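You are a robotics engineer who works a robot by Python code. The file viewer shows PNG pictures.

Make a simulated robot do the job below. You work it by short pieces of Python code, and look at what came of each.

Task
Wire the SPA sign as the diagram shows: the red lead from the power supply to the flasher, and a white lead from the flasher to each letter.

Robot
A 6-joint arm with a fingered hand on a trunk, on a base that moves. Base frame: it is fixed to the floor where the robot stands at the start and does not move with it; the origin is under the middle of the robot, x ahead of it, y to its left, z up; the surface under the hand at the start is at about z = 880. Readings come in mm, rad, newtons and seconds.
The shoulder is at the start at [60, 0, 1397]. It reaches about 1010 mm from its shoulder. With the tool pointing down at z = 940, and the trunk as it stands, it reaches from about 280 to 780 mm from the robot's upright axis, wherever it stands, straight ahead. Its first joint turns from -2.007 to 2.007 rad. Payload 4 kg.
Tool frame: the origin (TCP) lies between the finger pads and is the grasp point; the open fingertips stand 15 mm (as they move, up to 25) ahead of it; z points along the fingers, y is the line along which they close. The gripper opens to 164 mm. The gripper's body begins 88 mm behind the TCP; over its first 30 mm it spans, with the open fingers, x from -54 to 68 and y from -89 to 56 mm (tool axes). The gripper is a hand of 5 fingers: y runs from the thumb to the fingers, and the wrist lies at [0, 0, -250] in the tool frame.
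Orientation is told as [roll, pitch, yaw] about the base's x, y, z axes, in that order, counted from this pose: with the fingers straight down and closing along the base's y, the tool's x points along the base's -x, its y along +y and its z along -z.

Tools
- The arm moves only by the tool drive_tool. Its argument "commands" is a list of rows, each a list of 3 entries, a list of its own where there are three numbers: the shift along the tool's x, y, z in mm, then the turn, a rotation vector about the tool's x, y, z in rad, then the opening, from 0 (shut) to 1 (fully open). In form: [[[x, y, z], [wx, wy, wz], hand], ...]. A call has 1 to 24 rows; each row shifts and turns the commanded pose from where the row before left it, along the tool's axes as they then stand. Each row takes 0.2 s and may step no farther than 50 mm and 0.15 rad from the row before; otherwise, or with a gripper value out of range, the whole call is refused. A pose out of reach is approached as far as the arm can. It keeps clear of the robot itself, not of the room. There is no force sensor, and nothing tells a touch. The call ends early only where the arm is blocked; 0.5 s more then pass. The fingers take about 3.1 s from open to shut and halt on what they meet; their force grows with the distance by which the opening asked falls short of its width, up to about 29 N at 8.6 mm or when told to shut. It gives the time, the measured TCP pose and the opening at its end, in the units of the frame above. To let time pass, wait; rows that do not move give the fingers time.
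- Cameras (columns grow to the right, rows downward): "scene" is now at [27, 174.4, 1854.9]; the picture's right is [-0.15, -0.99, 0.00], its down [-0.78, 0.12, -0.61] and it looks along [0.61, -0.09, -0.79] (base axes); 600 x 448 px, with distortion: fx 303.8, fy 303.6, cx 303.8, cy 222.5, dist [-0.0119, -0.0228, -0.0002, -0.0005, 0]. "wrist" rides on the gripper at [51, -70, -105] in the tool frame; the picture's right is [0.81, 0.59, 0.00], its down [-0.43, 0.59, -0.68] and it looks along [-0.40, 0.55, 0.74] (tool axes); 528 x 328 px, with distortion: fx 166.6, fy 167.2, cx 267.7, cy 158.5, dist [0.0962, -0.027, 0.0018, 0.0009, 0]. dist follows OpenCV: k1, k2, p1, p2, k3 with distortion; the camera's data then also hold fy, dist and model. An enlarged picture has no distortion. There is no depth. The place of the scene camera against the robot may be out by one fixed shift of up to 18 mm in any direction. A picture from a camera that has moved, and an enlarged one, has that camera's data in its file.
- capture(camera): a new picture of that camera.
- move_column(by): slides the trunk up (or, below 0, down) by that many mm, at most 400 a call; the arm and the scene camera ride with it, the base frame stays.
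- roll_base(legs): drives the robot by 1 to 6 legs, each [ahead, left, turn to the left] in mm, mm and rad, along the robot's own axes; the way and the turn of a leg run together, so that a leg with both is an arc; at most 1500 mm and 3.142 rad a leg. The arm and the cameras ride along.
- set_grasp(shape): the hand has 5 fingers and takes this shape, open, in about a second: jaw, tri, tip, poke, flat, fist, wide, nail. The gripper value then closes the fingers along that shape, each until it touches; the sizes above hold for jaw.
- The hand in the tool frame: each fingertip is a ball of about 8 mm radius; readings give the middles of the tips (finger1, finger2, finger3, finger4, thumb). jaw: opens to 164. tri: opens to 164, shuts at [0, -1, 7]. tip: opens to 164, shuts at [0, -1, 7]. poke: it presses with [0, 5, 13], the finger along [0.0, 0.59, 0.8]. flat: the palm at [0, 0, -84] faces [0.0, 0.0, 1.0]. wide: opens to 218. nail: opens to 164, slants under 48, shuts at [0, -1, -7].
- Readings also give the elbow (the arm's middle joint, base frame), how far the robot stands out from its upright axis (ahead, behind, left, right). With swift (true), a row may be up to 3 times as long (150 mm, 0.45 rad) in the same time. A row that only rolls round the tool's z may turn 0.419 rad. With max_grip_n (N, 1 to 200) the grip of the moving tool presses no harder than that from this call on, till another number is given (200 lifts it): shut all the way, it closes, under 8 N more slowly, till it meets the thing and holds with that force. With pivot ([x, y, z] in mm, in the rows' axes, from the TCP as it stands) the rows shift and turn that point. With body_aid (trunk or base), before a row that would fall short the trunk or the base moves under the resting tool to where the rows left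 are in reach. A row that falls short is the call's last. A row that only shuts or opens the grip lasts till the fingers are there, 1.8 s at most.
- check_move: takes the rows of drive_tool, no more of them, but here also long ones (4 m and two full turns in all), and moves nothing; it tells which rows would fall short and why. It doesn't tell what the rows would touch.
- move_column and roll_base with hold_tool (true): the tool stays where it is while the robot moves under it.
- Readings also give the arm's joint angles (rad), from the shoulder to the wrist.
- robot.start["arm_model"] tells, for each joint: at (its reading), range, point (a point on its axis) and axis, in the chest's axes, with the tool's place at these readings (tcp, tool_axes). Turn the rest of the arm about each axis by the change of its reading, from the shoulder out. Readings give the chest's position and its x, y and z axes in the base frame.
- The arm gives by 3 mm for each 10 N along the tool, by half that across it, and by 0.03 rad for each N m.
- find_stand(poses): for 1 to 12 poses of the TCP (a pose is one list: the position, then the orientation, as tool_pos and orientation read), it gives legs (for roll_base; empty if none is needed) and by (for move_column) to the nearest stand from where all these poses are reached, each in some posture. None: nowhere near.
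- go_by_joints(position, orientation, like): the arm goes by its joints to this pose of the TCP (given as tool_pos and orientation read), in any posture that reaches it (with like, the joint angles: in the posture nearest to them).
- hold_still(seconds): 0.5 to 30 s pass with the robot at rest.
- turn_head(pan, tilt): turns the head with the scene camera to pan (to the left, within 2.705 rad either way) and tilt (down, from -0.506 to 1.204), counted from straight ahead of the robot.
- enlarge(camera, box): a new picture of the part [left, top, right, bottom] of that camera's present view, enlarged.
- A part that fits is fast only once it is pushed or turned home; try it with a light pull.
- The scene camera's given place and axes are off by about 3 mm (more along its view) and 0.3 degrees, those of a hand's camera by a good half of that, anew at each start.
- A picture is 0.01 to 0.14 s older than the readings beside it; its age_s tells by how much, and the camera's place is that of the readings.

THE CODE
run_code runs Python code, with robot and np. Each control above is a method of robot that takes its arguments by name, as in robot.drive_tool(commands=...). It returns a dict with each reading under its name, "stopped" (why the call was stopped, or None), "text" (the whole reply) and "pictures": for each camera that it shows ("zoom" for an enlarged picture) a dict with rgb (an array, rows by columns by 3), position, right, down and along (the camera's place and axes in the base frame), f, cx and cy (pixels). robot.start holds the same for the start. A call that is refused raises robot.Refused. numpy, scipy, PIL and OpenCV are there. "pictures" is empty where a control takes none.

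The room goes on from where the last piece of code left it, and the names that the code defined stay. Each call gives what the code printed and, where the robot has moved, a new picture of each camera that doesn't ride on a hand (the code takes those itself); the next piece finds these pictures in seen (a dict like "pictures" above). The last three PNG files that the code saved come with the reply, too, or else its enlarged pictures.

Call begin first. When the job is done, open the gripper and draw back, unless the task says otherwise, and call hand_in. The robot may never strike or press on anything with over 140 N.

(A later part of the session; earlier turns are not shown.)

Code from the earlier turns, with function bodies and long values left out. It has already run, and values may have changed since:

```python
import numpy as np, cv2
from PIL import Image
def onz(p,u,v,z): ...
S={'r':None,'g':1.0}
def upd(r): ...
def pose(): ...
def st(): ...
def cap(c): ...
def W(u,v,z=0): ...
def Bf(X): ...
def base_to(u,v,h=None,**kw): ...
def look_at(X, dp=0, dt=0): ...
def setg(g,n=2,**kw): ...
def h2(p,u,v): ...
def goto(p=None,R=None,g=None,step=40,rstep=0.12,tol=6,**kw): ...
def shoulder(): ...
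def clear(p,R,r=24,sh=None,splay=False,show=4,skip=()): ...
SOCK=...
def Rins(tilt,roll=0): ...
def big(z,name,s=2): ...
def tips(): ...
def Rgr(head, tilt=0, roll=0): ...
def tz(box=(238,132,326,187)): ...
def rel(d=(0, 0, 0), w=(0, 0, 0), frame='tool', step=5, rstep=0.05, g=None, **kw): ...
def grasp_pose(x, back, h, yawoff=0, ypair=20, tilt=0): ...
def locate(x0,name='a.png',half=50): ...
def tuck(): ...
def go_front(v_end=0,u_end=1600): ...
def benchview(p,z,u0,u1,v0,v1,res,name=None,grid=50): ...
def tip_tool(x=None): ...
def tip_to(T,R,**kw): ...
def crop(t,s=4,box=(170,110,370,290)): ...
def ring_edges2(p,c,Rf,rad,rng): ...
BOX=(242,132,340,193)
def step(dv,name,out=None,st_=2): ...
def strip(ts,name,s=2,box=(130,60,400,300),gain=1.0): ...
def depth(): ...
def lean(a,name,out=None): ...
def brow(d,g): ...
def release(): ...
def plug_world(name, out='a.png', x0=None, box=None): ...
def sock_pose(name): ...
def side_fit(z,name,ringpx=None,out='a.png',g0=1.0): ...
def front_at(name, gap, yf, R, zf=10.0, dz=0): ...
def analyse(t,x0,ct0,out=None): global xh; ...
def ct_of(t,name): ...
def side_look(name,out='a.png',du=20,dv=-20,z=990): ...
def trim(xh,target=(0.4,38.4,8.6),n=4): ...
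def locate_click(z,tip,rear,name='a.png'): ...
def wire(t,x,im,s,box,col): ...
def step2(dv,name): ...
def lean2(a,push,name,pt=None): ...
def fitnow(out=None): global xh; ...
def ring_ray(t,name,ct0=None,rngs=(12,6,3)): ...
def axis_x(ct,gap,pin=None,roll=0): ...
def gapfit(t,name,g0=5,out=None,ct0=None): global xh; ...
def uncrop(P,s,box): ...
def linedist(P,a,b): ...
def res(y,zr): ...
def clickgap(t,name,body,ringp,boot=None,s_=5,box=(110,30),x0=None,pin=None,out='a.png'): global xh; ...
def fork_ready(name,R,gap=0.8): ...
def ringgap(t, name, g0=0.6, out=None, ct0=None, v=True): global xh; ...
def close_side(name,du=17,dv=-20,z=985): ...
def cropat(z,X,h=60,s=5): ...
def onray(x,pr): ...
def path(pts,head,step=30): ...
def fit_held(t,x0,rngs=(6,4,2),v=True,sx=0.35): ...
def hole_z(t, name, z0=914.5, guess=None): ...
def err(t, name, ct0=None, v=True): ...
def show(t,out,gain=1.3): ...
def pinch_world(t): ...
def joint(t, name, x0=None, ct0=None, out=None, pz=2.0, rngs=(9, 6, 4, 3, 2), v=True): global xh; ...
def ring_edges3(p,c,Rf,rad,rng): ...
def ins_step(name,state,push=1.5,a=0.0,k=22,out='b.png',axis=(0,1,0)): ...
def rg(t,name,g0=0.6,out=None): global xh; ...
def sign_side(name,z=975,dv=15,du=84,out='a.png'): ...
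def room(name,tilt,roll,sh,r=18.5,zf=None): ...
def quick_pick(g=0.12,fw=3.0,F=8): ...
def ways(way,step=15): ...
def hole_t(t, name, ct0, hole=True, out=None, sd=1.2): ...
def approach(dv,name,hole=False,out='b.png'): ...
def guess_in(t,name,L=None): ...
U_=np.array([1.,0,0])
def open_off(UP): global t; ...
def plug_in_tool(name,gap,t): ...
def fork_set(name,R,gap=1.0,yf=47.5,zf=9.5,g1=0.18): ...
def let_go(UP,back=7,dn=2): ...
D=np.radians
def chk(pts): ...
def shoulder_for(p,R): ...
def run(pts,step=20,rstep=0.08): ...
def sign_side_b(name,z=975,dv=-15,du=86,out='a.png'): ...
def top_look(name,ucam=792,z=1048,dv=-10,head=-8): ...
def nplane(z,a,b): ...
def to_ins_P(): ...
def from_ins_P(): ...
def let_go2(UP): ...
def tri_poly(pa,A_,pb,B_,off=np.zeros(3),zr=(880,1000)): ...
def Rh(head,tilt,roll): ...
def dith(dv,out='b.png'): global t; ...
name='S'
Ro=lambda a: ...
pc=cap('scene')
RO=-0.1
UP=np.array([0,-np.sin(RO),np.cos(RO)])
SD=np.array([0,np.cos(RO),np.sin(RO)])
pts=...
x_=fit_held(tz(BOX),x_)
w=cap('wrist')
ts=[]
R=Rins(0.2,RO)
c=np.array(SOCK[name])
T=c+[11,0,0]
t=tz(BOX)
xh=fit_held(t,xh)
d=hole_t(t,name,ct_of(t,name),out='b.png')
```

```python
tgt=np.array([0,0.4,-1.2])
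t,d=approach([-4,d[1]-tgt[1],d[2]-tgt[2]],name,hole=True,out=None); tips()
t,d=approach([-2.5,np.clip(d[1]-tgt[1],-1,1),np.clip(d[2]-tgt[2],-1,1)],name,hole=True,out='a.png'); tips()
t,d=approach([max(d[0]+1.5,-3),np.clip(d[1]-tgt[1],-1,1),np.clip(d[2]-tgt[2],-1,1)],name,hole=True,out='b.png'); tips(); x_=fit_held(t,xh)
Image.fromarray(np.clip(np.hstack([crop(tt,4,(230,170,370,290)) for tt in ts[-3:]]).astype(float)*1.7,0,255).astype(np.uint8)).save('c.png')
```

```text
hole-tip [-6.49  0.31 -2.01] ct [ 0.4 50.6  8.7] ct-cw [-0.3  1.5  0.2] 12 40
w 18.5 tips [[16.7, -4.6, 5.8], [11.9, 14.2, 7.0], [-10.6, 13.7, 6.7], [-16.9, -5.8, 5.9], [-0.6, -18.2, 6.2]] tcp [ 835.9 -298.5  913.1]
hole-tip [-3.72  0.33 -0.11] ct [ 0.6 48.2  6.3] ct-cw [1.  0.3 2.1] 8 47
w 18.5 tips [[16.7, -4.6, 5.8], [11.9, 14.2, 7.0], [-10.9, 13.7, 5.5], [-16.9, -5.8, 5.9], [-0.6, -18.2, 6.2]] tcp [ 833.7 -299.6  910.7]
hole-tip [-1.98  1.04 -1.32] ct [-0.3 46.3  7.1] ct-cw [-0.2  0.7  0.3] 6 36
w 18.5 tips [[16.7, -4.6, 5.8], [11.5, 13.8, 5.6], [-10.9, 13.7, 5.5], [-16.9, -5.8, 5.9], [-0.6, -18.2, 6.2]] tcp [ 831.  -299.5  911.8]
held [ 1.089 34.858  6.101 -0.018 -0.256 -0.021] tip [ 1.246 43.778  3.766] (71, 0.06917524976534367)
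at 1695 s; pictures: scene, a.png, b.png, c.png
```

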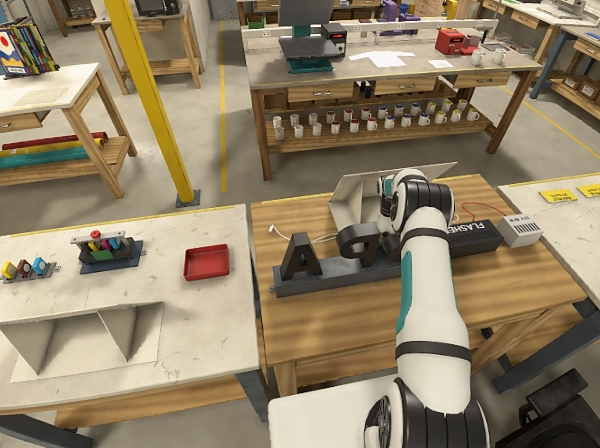

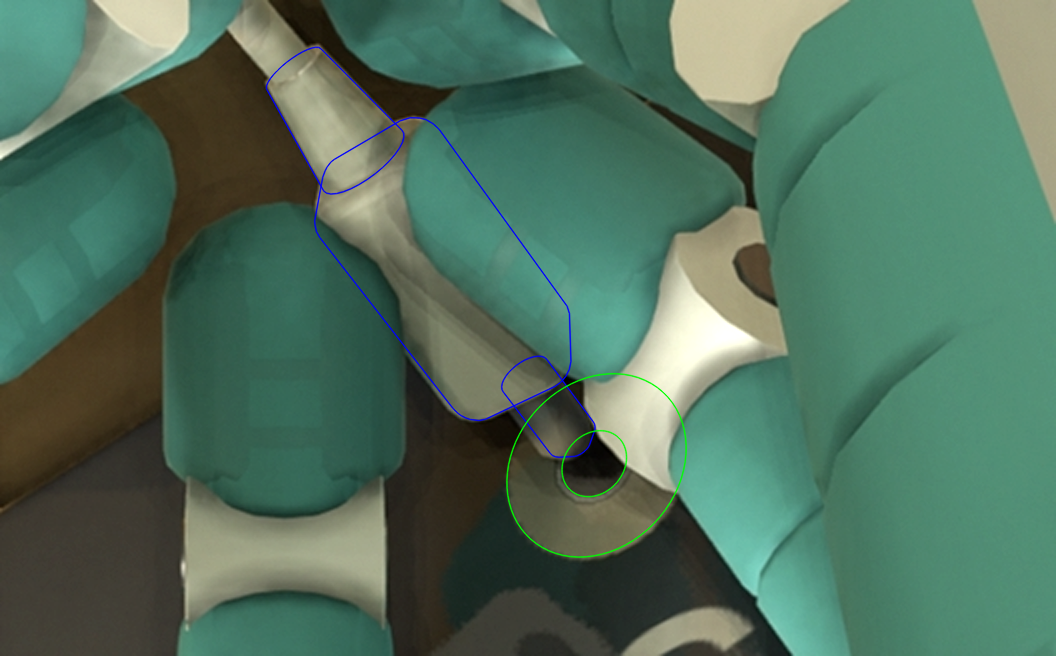

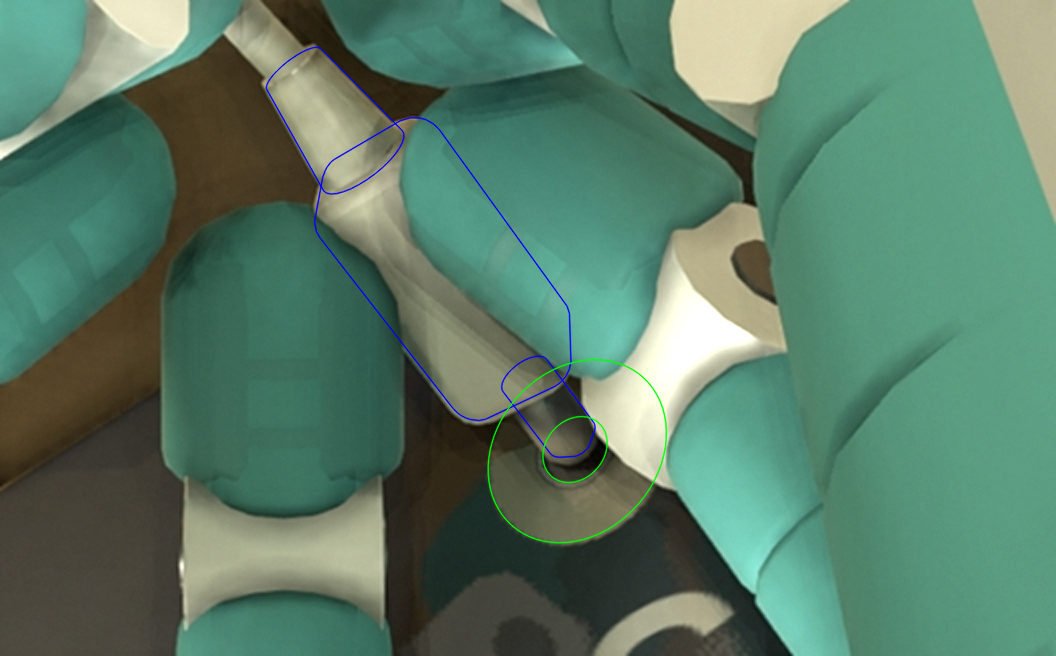

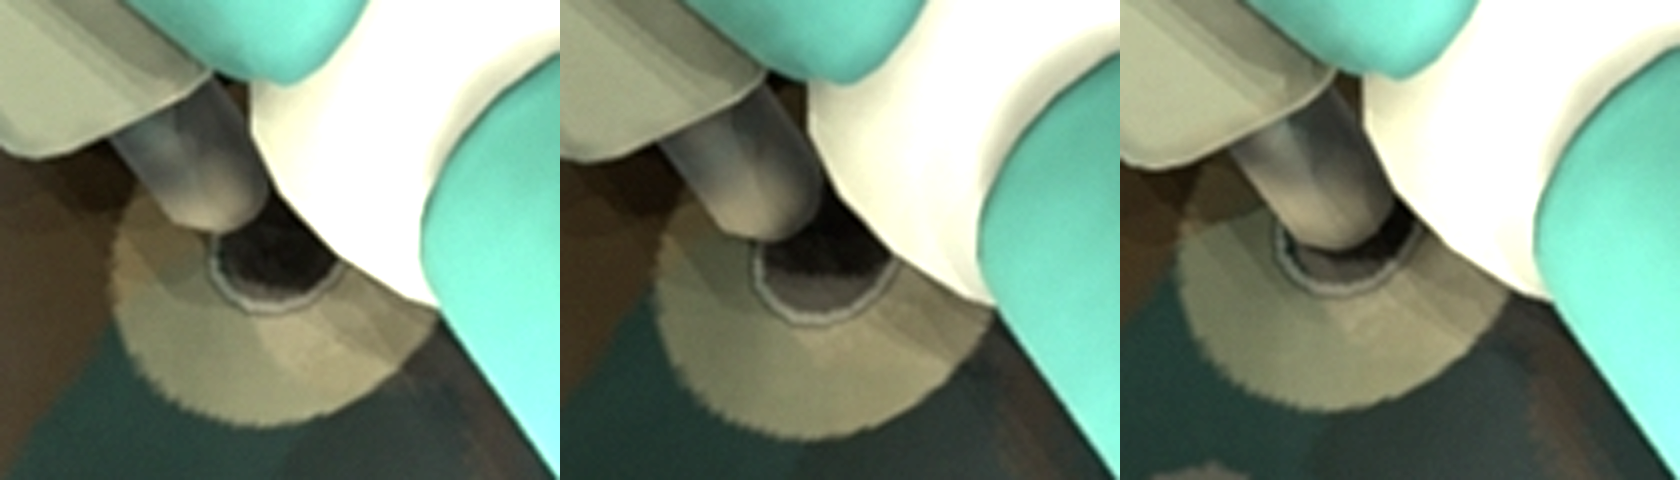

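```python
xh=x_
for dv in [UP*1.5-U_*0.8,UP*2-U_*0.7,UP*2-U_*0.6]:
    rel(dv,frame='bench',step=2.5); t=tz(BOX); ts.append(t); tips()
Image.fromarray(np.clip(np.hstack([crop(tt,4,(200,130,350,280)) for tt in ts[-3:]]).astype(float)*1.6,0,255).astype(np.uint8)).save('c.png')
x0,ct0=guess_in(t,name); stt=joint(t,name,x0=x0,ct0=ct0,out='b.png')
```

```text
w 18.7 tips [[16.7, -4.6, 5.8], [11.5, 13.8, 5.6], [-10.9, 13.7, 5.5], [-16.9, -5.8, 5.9], [-0.6, -18.2, 6.2]] tcp [ 831.  -299.5  911.8]
w 19.0 tips [[16.7, -4.6, 5.8], [10.5, 12.8, 5.8], [-9.6, 12.8, 6.2], [-16.9, -5.8, 5.9], [-0.6, -18.2, 6.2]] tcp [ 830.8 -299.6  914.7]
w 20.2 tips [[16.7, -4.6, 5.8], [10.5, 12.8, 5.8], [-10.8, 12.9, 5.5], [-16.9, -5.8, 5.9], [-0.6, -18.2, 6.2]] tcp [ 830.3 -299.3  916.6]
gap 7.73 up 0.307 side -0.006 | xh [ 1.2  33.85  9.48 -0.03 -0.12 -0.01] ct [ 1.5 41.6  8.9] ct-cw [ 0.8 -1.2 -1.6] {'body': 21, 'boot': 27} 9 tilt 0.19
at 1697 s; pictures: scene, c.png, b.png
```

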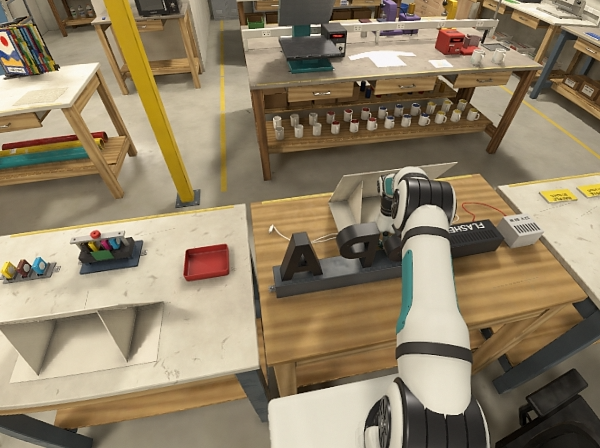

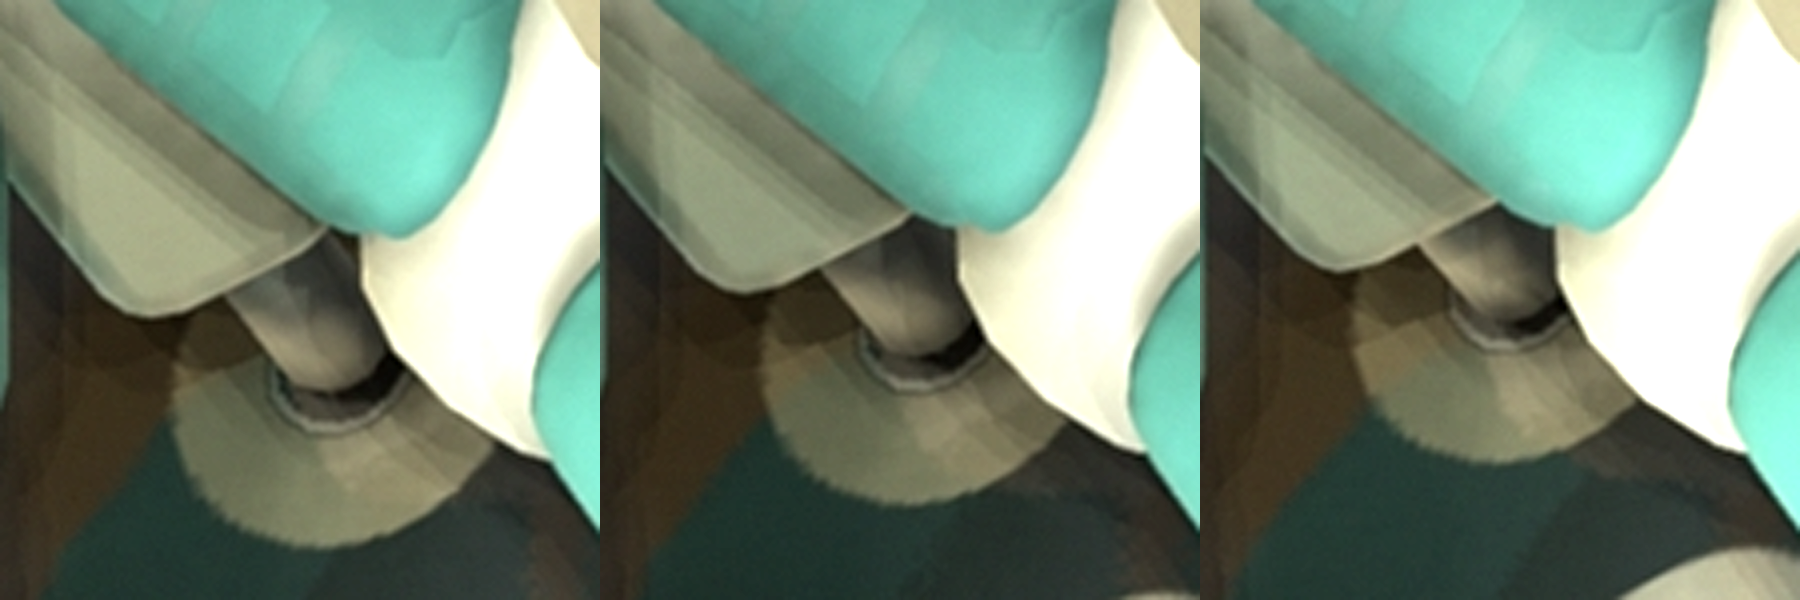

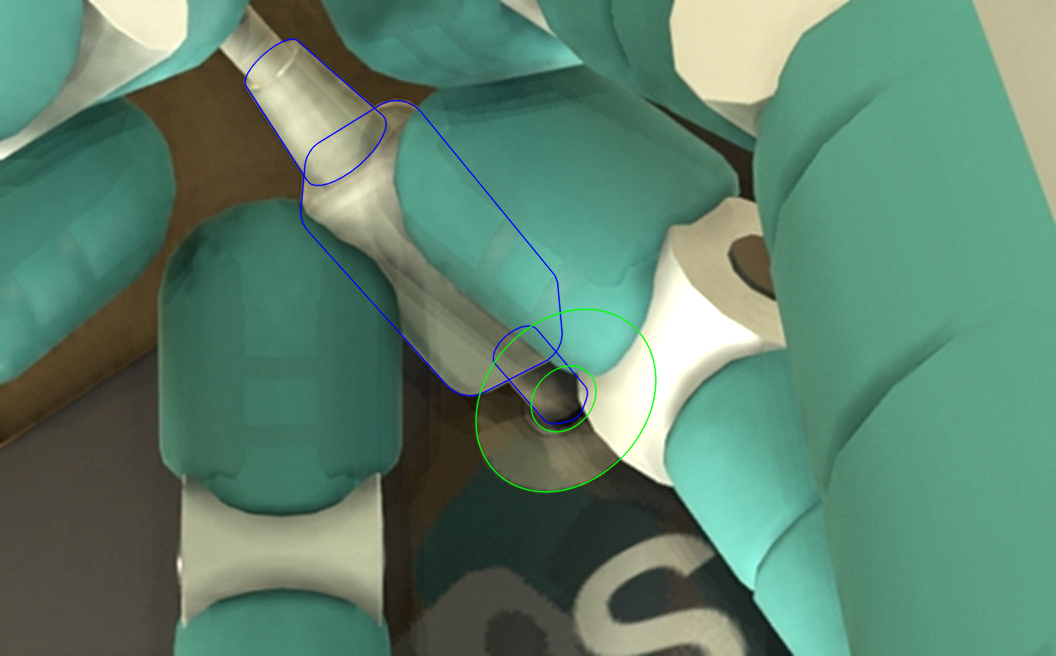

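```python
for i,(push,a) in enumerate(((0.6,0),(0.6,0),(0.7,0),(1.0,0),(1.0,0.03))):
    if i==2: PINCH=np.array([0.6,17.5,12.5])
    stt=ins_step(name,stt,push,a,axis=SD)
tips(); Image.fromarray(np.clip(np.hstack([crop(tt,2.5,(160,90,340,270)) for tt in ts[-4:]]).astype(float)*1.5,0,255).astype(np.uint8)).save('c.png'); print(clear(Bf(pose()[0]),pose()[1],18,shoulder()))
```

```text
gap 7.45 up 0.257 side -0.006 | xh [ 1.16 33.9  11.02 -0.03 -0.07  0.01] ct [ 1.4 41.4 10.9] ct-cw [ 0.9 -2.6 -0.8] {'body': 22, 'boot': 26} 11 tilt 0.188
gap 7.09 up 0.193 side 0.007 | xh [ 0.71 33.74 12.6  -0.01 -0.01  0.02] ct [ 0.8 40.8 12.9] ct-cw [ 2.  -2.4 -1.2] {'body': 24, 'boot': 24} 13 tilt 0.186
gap 5.63 up 0.156 side -0.017 | xh [ 0.75 33.9  13.9  -0.03  0.04  0.05] ct [ 0.9 39.5 14.5] ct-cw [ 0.5 -2.  -2.7] {'body': 22, 'boot': 24} 13 tilt 0.187
gap 4.56 up 0.092 side -0.001 | xh [ 0.38 33.56 15.03 -0.01  0.1   0.06] ct [ 0.4 38.1 15.8] ct-cw [ 1.  -1.4 -1.7] {'body': 23, 'boot': 22} 14 tilt 0.186
gap 4.25 up 0.036 side -0.014 | xh [ 0.37 32.87 17.2  -0.01  0.18  0.06] ct [ 0.3 37.  18.4] ct-cw [ 0.9 -3.  -2. ] {'body': 25, 'boot': 20} 20 tilt 0.21
w 20.3 tips [[16.7, -4.6, 5.8], [11.8, 14.3, 5.9], [-11.7, 14.2, 5.8], [-16.9, -5.8, 5.9], [-0.5, -17.2, 6.3]] tcp [ 828.2 -298.5  925. ]
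[('sign', 'f3', 5.4), ('letters', 'f3', 9.5), ('table', 'th', 25.9), ('card', 'wrist', 38.6)]
at 1702 s; pictures: scene, b.png, c.png
```

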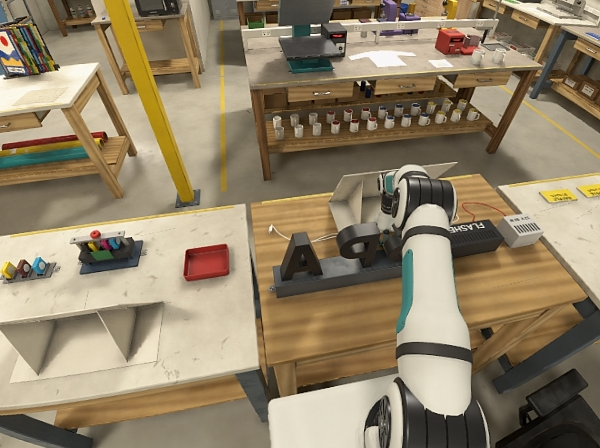

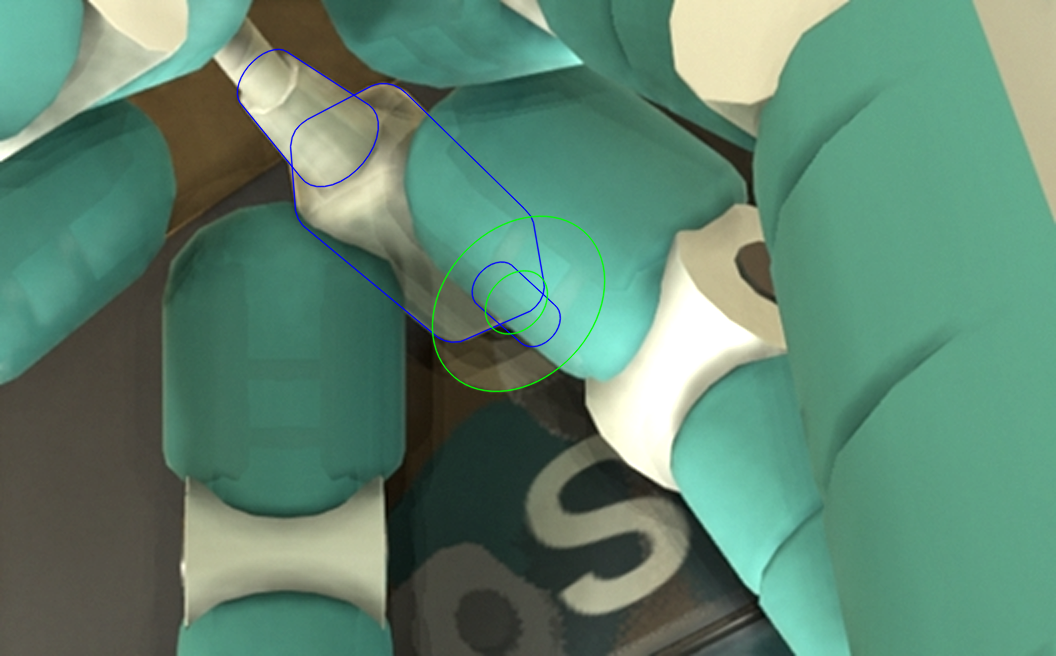

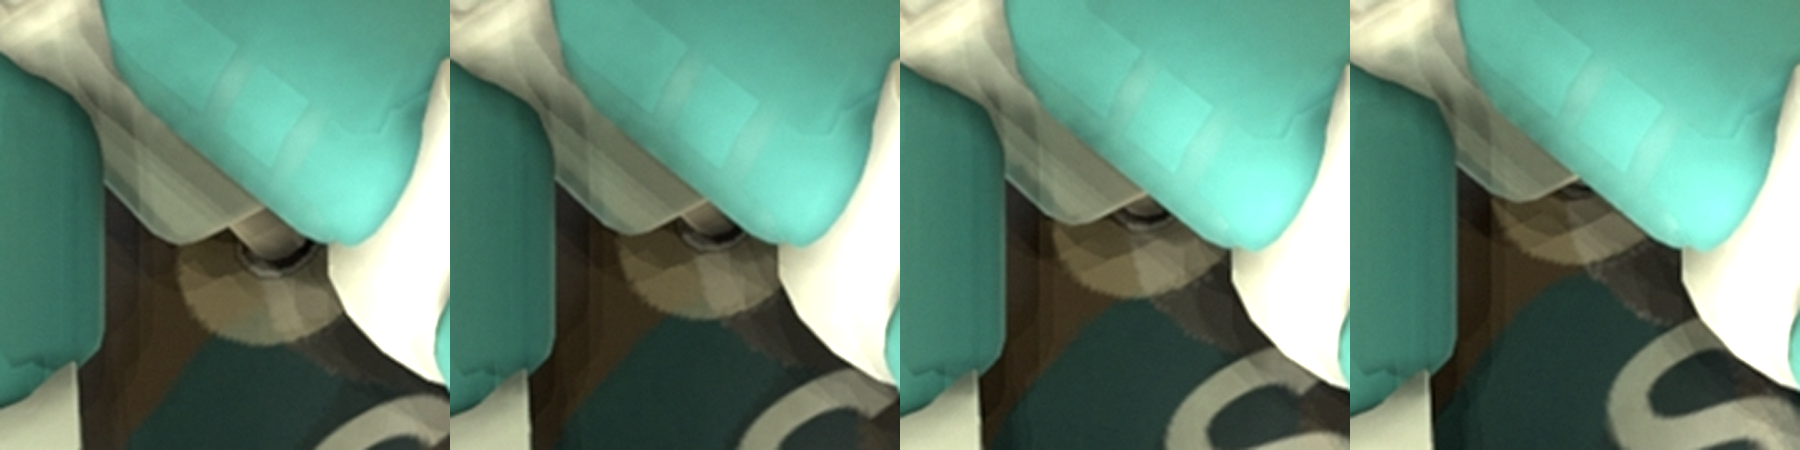

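```python
stt=ins_step(name,(stt[0],0,0),0.8,0.04,axis=SD)
for dv in [-SD*1.2-U_*0.8,SD*2.4-U_*0.7,-SD*1.2-UP*1.2-U_*0.7,UP*1.5-U_*0.7,-SD*1.2-U_*0.6,SD*1.5-U_*0.6]:
    stt=dith(dv); print(Bf(pose()[0]).round(1),S['r']['fingertips'][1:3])
Image.fromarray(np.clip(np.hstack([crop(tt,2.5,(160,90,340,270)) for tt in ts[-4:]]).astype(float)*1.5,0,255).astype(np.uint8)).save('c.png'); print(clear(Bf(pose()[0]),pose()[1],18,shoulder()))
```

```text
gap 3.75 up 0.053 side -0.011 | xh [ 0.51 32.05 17.38 -0.01  0.2   0.06] ct [ 0.5 35.6 18.5] ct-cw [ 0.2 -2.4 -1.9] {'body': 21, 'boot': 19} 16 tilt 0.248
gap 3.96 up 0.052 side 0.024 | xh [-0.16 32.04 17.81  0.02  0.2   0.04] ct [-0.4 35.8 19. ] ct-cw [ 2.4 -2.1 -1.5] {'body': 23, 'boot': 19} 14 tilt 0.248
[ 827.3 -298.6  925.2] [[10.2, 15.5, 6.9], [-10.6, 13.5, 6.4]]
gap 1.73 up 0.081 side -0.023 | xh [ 0.62 32.94 17.62 -0.03  0.18  0.05] ct [ 0.5 34.6 18.4] ct-cw [ 1.2 -3.1 -1.6] {'body': 24, 'boot': 20} 9 tilt 0.25
[ 826.1 -298.7  924.1] [[10.2, 15.5, 6.9], [-11.2, 14.6, 7.3]]
gap 1.53 up 0.098 side -0.015 | xh [ 0.37 33.02 17.36 -0.02  0.16  0.07] ct [ 0.2 34.5 18. ] ct-cw [ 1.1 -3.  -1.6] {'body': 23, 'boot': 21} 11 tilt 0.25
[ 825.8 -298.9  923.8] [[10.2, 15.5, 6.9], [-11.2, 14.6, 7.3]]
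gap 0.9 up 0.038 side -0.005 | xh [ 0.23 32.27 17.96 -0.01  0.22  0.05] ct [ 0.2 33.1 18.6] ct-cw [ 0.1 -1.5 -2.8] {'body': 27, 'boot': 20} 9 tilt 0.249
[ 824.4 -299.8  926.5] [[10.2, 15.5, 6.9], [-11.1, 14.0, 7.9]]
gap 0.7 up 0.033 side 0.026 | xh [-0.43 32.11 17.89  0.02  0.22  0.04] ct [-0.6 32.7 18.5] ct-cw [ 1.3 -1.6 -2.4] {'body': 27, 'boot': 19} 9 tilt 0.251
[ 824.1 -301.   927. ] [[9.1, 14.8, 7.9], [-11.1, 14.0, 7.9]]
gap 0.57 up 0.038 side 0.017 | xh [-0.1  32.13 17.82  0.01  0.22  0.04] ct [-0.2 32.6 18.4] ct-cw [ 1.2 -1.6 -2.4] {'body': 25, 'boot': 19} 9 tilt 0.252
[ 824.  -300.7  926.7] [[11.4, 14.8, 6.7], [-11.1, 14.0, 7.9]]
[('sign', 'f3', 3.5), ('letters', 'f3', 7.5), ('table', 'th', 26.9), ('card', 'wrist', 32.3)]
at 1706 s; pictures: scene, b.png, c.png
```

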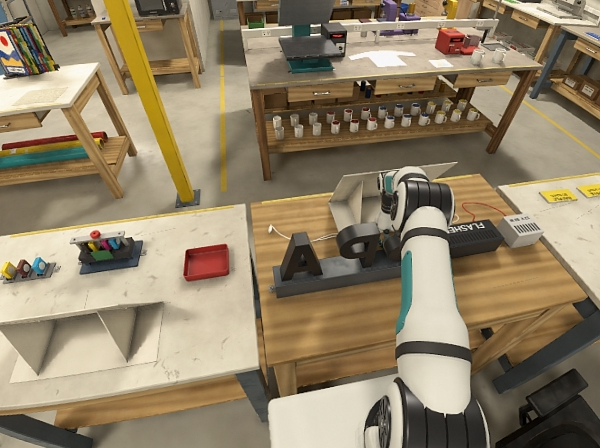

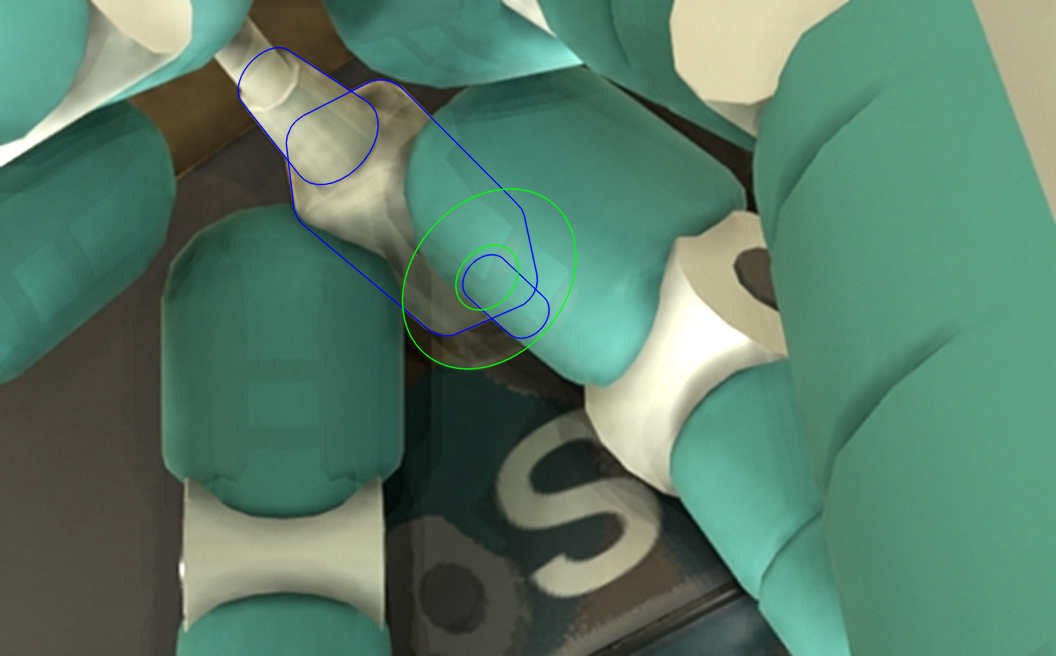

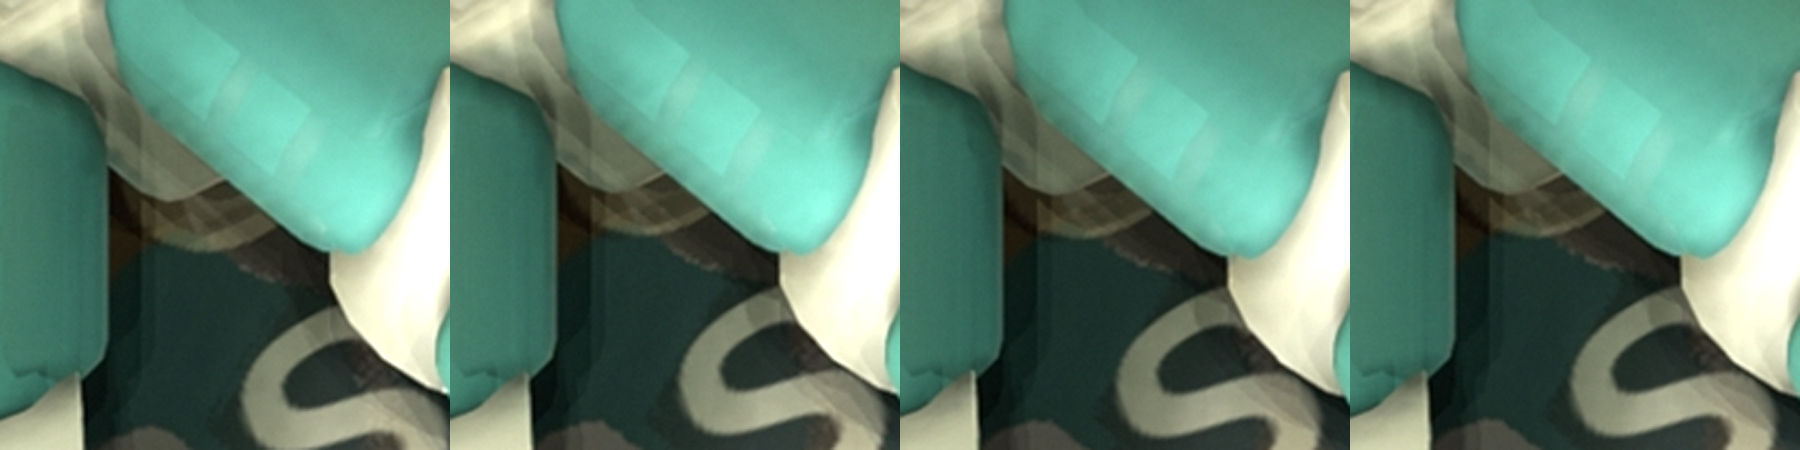

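```python
for dv in [UP*1.0+SD*1.0-U_*0.7,-SD*2-U_*0.6,SD*1.2-UP*1.0-U_*0.5]:
    stt=dith(dv,out=None)
open_off(UP); y=rg(t,name,0.3,'b.png')
pts=[((852,-300,975),Rins(0.08,-0.05)),((856,-295,1030),Rins(0.0,0)),((862,-290,1100),Rgr(D(-170),0)),((870,-290,1110),Rgr(D(-90),0)),((866,-300,1100),Rgr(D(-15),0))]
for p_,R_ in pts: print(clear(p_,R_,28,shoulder_for(p_,R_),show=2))
run(pts,step=12,rstep=0.1); zS1=top_look('S'); big(zS1,'a.png'); w=cap('wrist'); big(w,'c.png')
```

```text
gap 0.48 up 0.031 side -0.006 | xh [ 0.3  32.18 18.59 -0.01  0.22  0.05] ct [ 0.2 32.5 19.2] ct-cw [ 1.5 -3.  -1.4] {'body': 23, 'boot': 20} 10 tilt 0.249
gap 0.54 up 0.025 side -0.005 | xh [ 0.2  31.74 18.93 -0.01  0.23  0.04] ct [ 0.2 32.2 19.6] ct-cw [ 1.5 -3.  -1.3] {'body': 22, 'boot': 19} 8 tilt 0.249
gap 0.43 up 0.025 side -0.003 | xh [ 0.3  31.61 18.73 -0.    0.23  0.03] ct [ 0.3 31.9 19.3] ct-cw [ 0.1 -2.3 -1.7] {'body': 21, 'boot': 19} 9 tilt 0.25
w 30.0 tips [[19.9, -6.0, 6.0], [10.8, 16.6, 5.5], [-10.9, 15.7, 5.2], [-20.8, -6.7, 6.4], [-0.1, -23.4, 5.9]] tcp [ 826.1 -299.9  925.5]
w 39.1 tips [[24.1, -8.3, 5.5], [11.2, 21.7, 5.5], [-11.0, 21.4, 5.4], [-23.1, -7.5, 6.4], [0.4, -27.8, 7.4]] tcp [ 829.2 -299.6  925.9]
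w 43.6 tips [[27.1, -8.7, 5.4], [11.2, 25.4, 4.9], [-10.9, 25.8, 5.0], [-27.0, -8.5, 5.7], [-0.2, -29.8, 7.0]] tcp [ 832.  -299.3  925.7]
w 40.8 tips [[27.1, -8.7, 5.4], [15.5, 23.8, 7.1], [-12.9, 25.9, 6.8], [-27.0, -8.5, 5.7], [0.6, -28.9, 6.8]] tcp [ 839.7 -296.   949.6]
gap 0.06 ct [ 0.9 40.8 45. ] ang [-0.013 -0.003  0.116] 52 14 tilt 0.261 tcp [ 839.5 -295.8  948.3] f2f3 [[15.5, 23.8, 7.1], [-12.9, 25.9, 6.8]]
[('letters', 'f2', 22.0), ('sign', 'f3', 36.5)]
[('card', 'cam', 17.0), ('letters', 'f3', 22.9)]
[('letters', 'f3', 28.9), ('card', 'th', 41.2)]
[('card', 'f1', 35.3), ('letters', 'f4', 37.6)]
[('letters', 'th', 29.3), ('card', 'f2', 40.1)]
[ 854.32 -309.6  1048.  ] [('letters', 'th', 11.1), ('card', 'palm', 60.0), ('sign', 'th', 89.7), ('flasher', 'f4', 135.2)]
cam [ 791.951 -249.835 1152.7  ]
at 1723 s; pictures: scene, b.png, a.png, c.png
```

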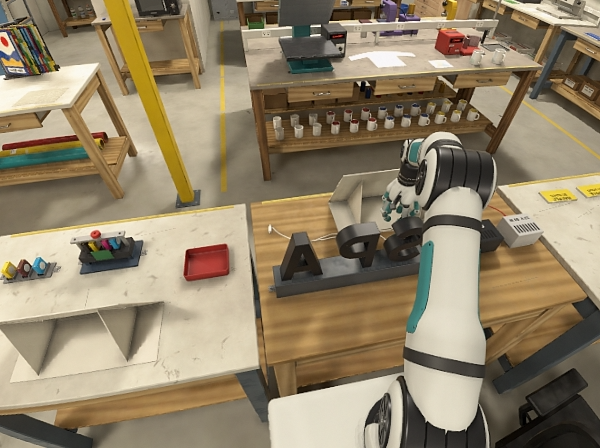

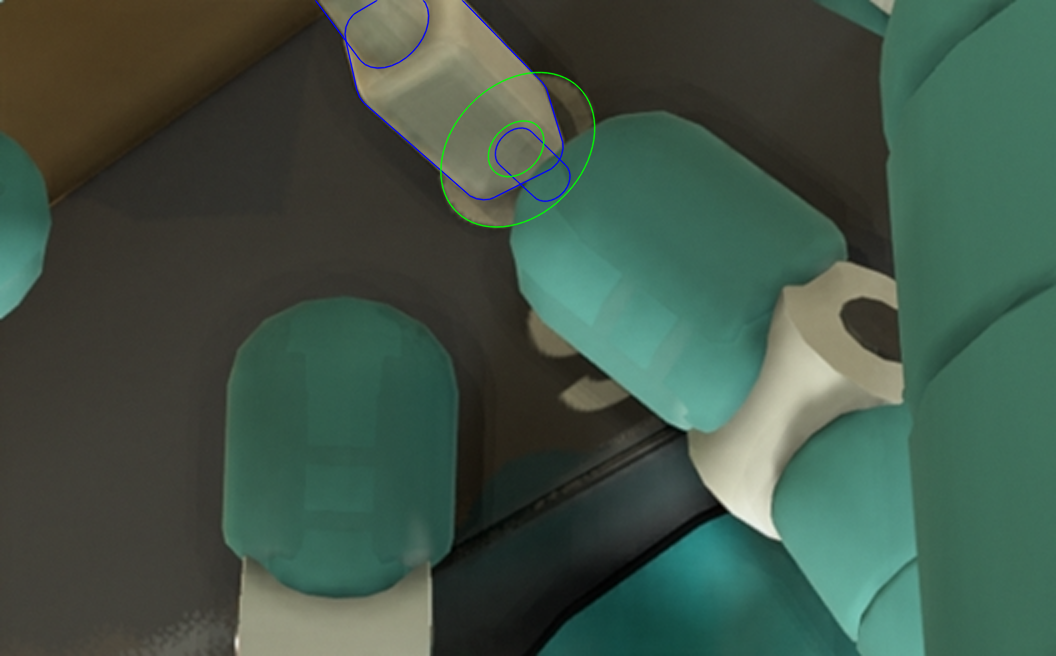

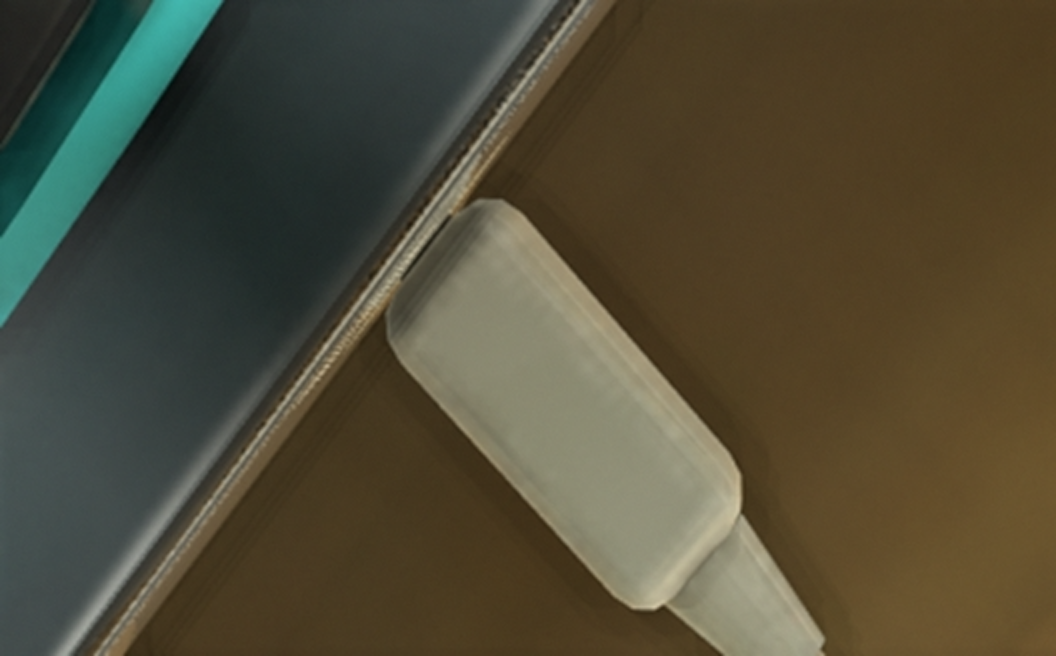

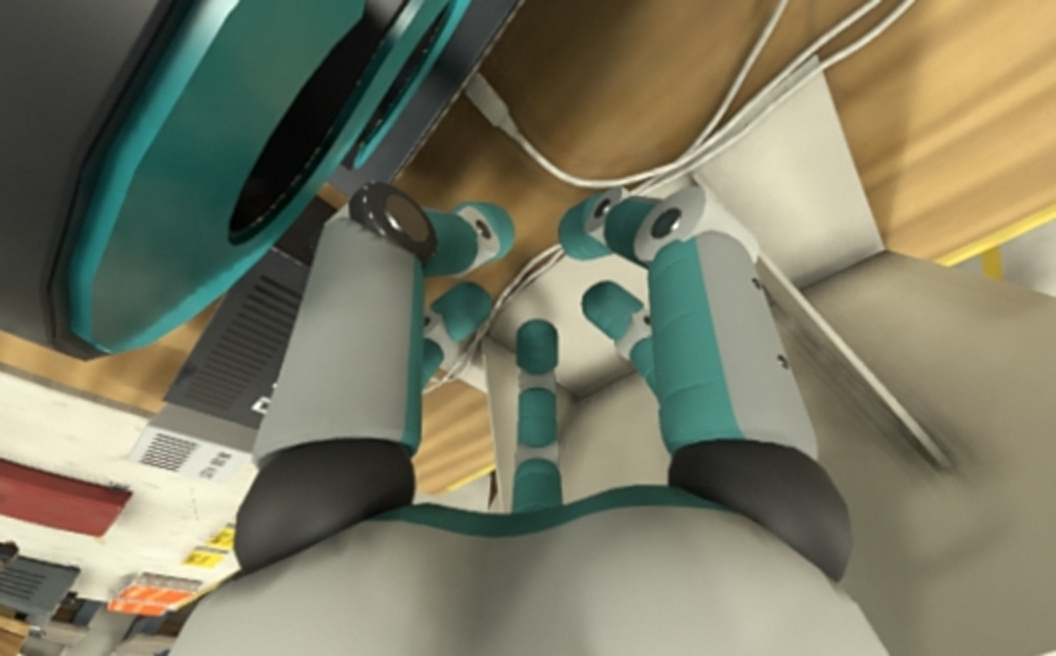

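```python
zP7=top_look('P'); big(zP7,'a.png'); zA7=top_look('A'); big(zA7,'b.png')
goto(W(865,0,1250),Rgr(D(0)),step=25); base_to(140,60,0); upd(robot.move_column(by=90)); tuck()
go_front(50,1620); st()
look_at(W(1000,50,885),dp=0.0); p=cap('scene'); benchview(p,884,700,1220,-400,400,0.8,'c.png')
```

```text
[ 854.32 -139.5  1048.  ] [('letters', 'th', 11.1), ('card', 'palm', 60.6), ('sign', 'th', 89.7), ('table', 'f1', 152.5)]
cam [ 794.608  -79.404 1154.8  ]
[ 854.32   29.9  1048.  ] [('letters', 'th', 11.1), ('sign', 'th', 89.7), ('card', 'f3', 150.1), ('table', 'f1', 152.5)]
cam [ 791.333   89.084 1153.9  ]
base [142.902  63.02   -0.004]
base [19.986 97.426  0.004]
base [ -40.922 1885.1     -0.01 ]
base [1636.859 1887.598    0.001]
base [1651.03  1880.944    1.58 ]
base [1654.435 1878.748   -3.138]
base [1686.872 1203.043   -3.138]
base [1683.014    4.553    3.137]
base [1622.938   52.819    3.139]
{'clock': 1782.8, 'tool_pos': [1104.2, 392.2, 1398.7], 'orientation': [-0.001, 0.001, 1.869], 'gripper_width': 41.0, 'joint angles': [0.002, -0.12, 0.0, 2.051, 0.002, 1.21, -0.003], 'robot x, y, heading': [1535.9, 527.0, -2.846], 'trunk travel left (down, up)': [-930.0, 60.0], 'stands out': [513.0, 341.0, 308.0, 312.0]}
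at 1785 s; pictures: scene, a.png, b.png, c.png
```

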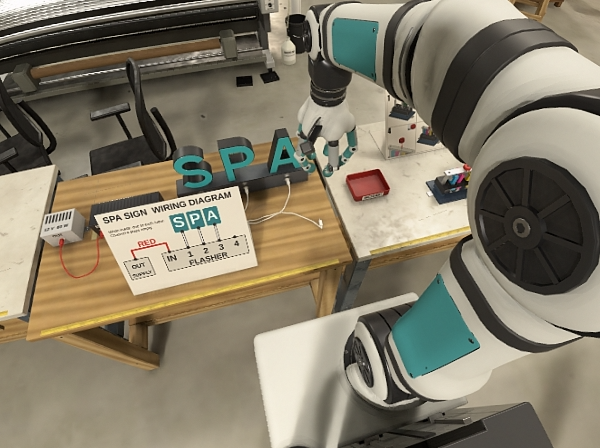

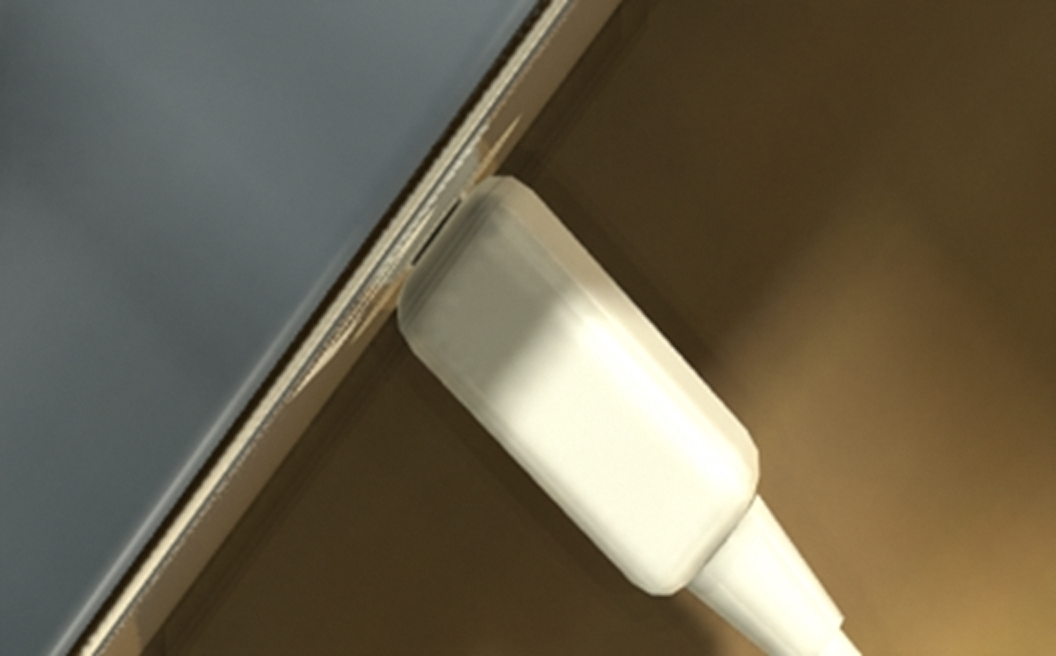

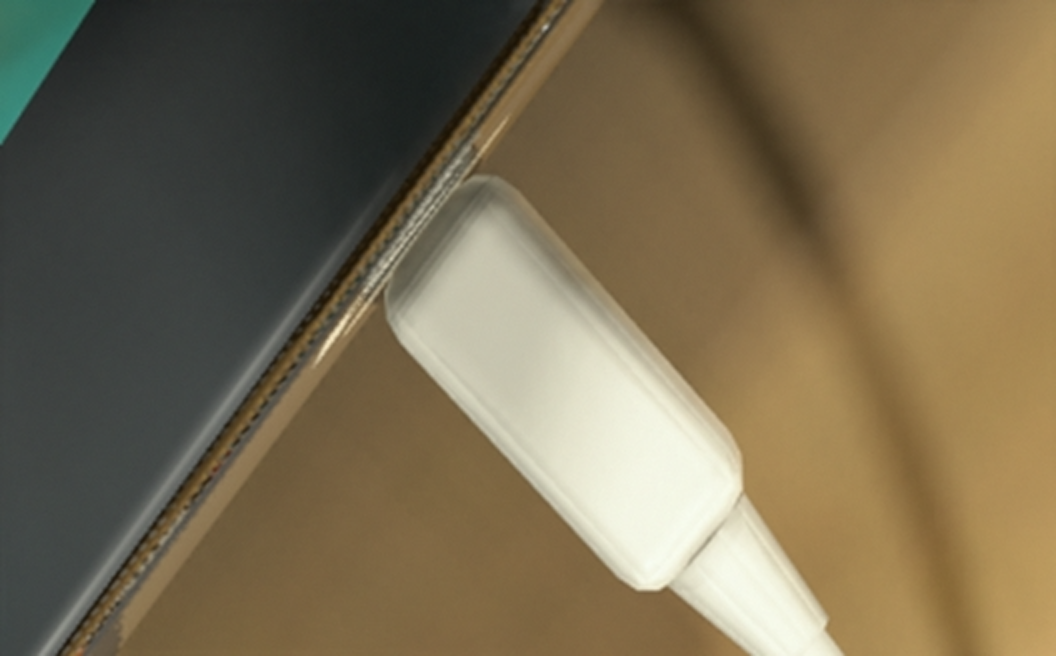

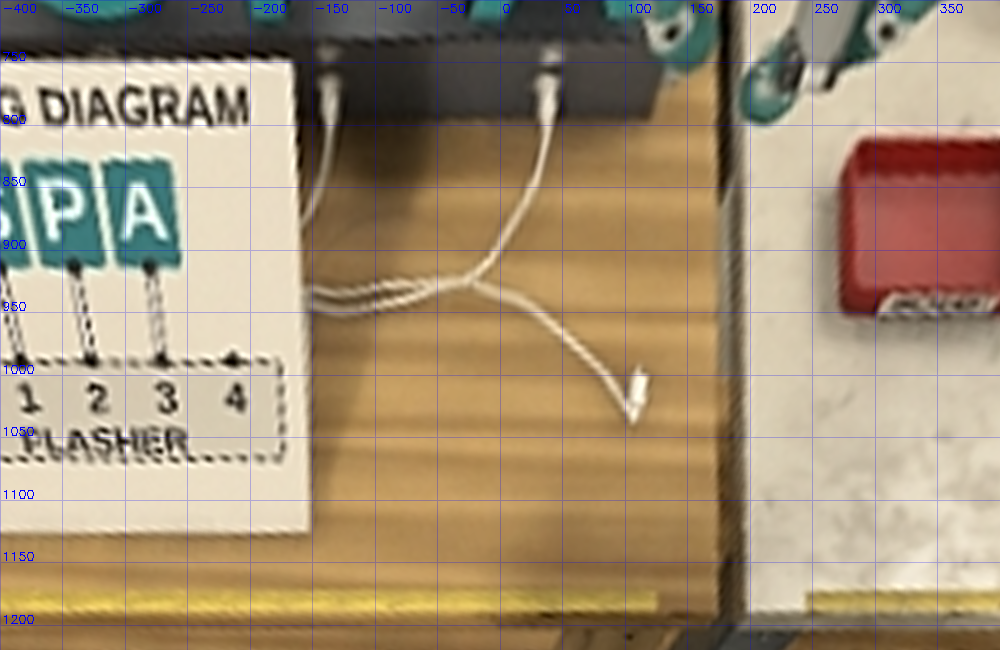

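```python
x=np.array([997,117,D(170)])
setg(0.27,max_grip_n=200)
p,R=grasp_pose(x,19,200,tilt=-0.1); goto(p,R,step=30,rstep=0.12)
p,R=grasp_pose(x,19,65,tilt=-0.1); print(clear(Bf(p),R,31,shoulder())); goto(p,R,step=20)
x=locate(x); w=cap('wrist'); big(w,'b.png'); benchview(w,884,920,1100,0,220,0.25,'c.png',grid=20); st()
```

```text
[('table', 'f2', 56.0), ('tray', 'f3', 140.6), ('card', 'cam', 180.0), ('sign', 'f2', 187.2)]
plug [997.152 119.439   3.013] 0.9 (96, 0.2292043077106289)
{'clock': 1790.8, 'tool_pos': [956.5, 409.2, 952.7], 'orientation': [-0.102, 0.001, 1.697], 'gripper_width': 43.8, 'joint angles': [0.115, 1.059, 0.0, 1.588, 0.014, 0.593, 0.044], 'robot x, y, heading': [1535.9, 527.0, -2.846], 'trunk travel left (down, up)': [-930.0, 60.0], 'stands out': [664.0, 341.0, 308.0, 312.0]}
at 1791 s; pictures: scene, a.png, b.png, c.png
```

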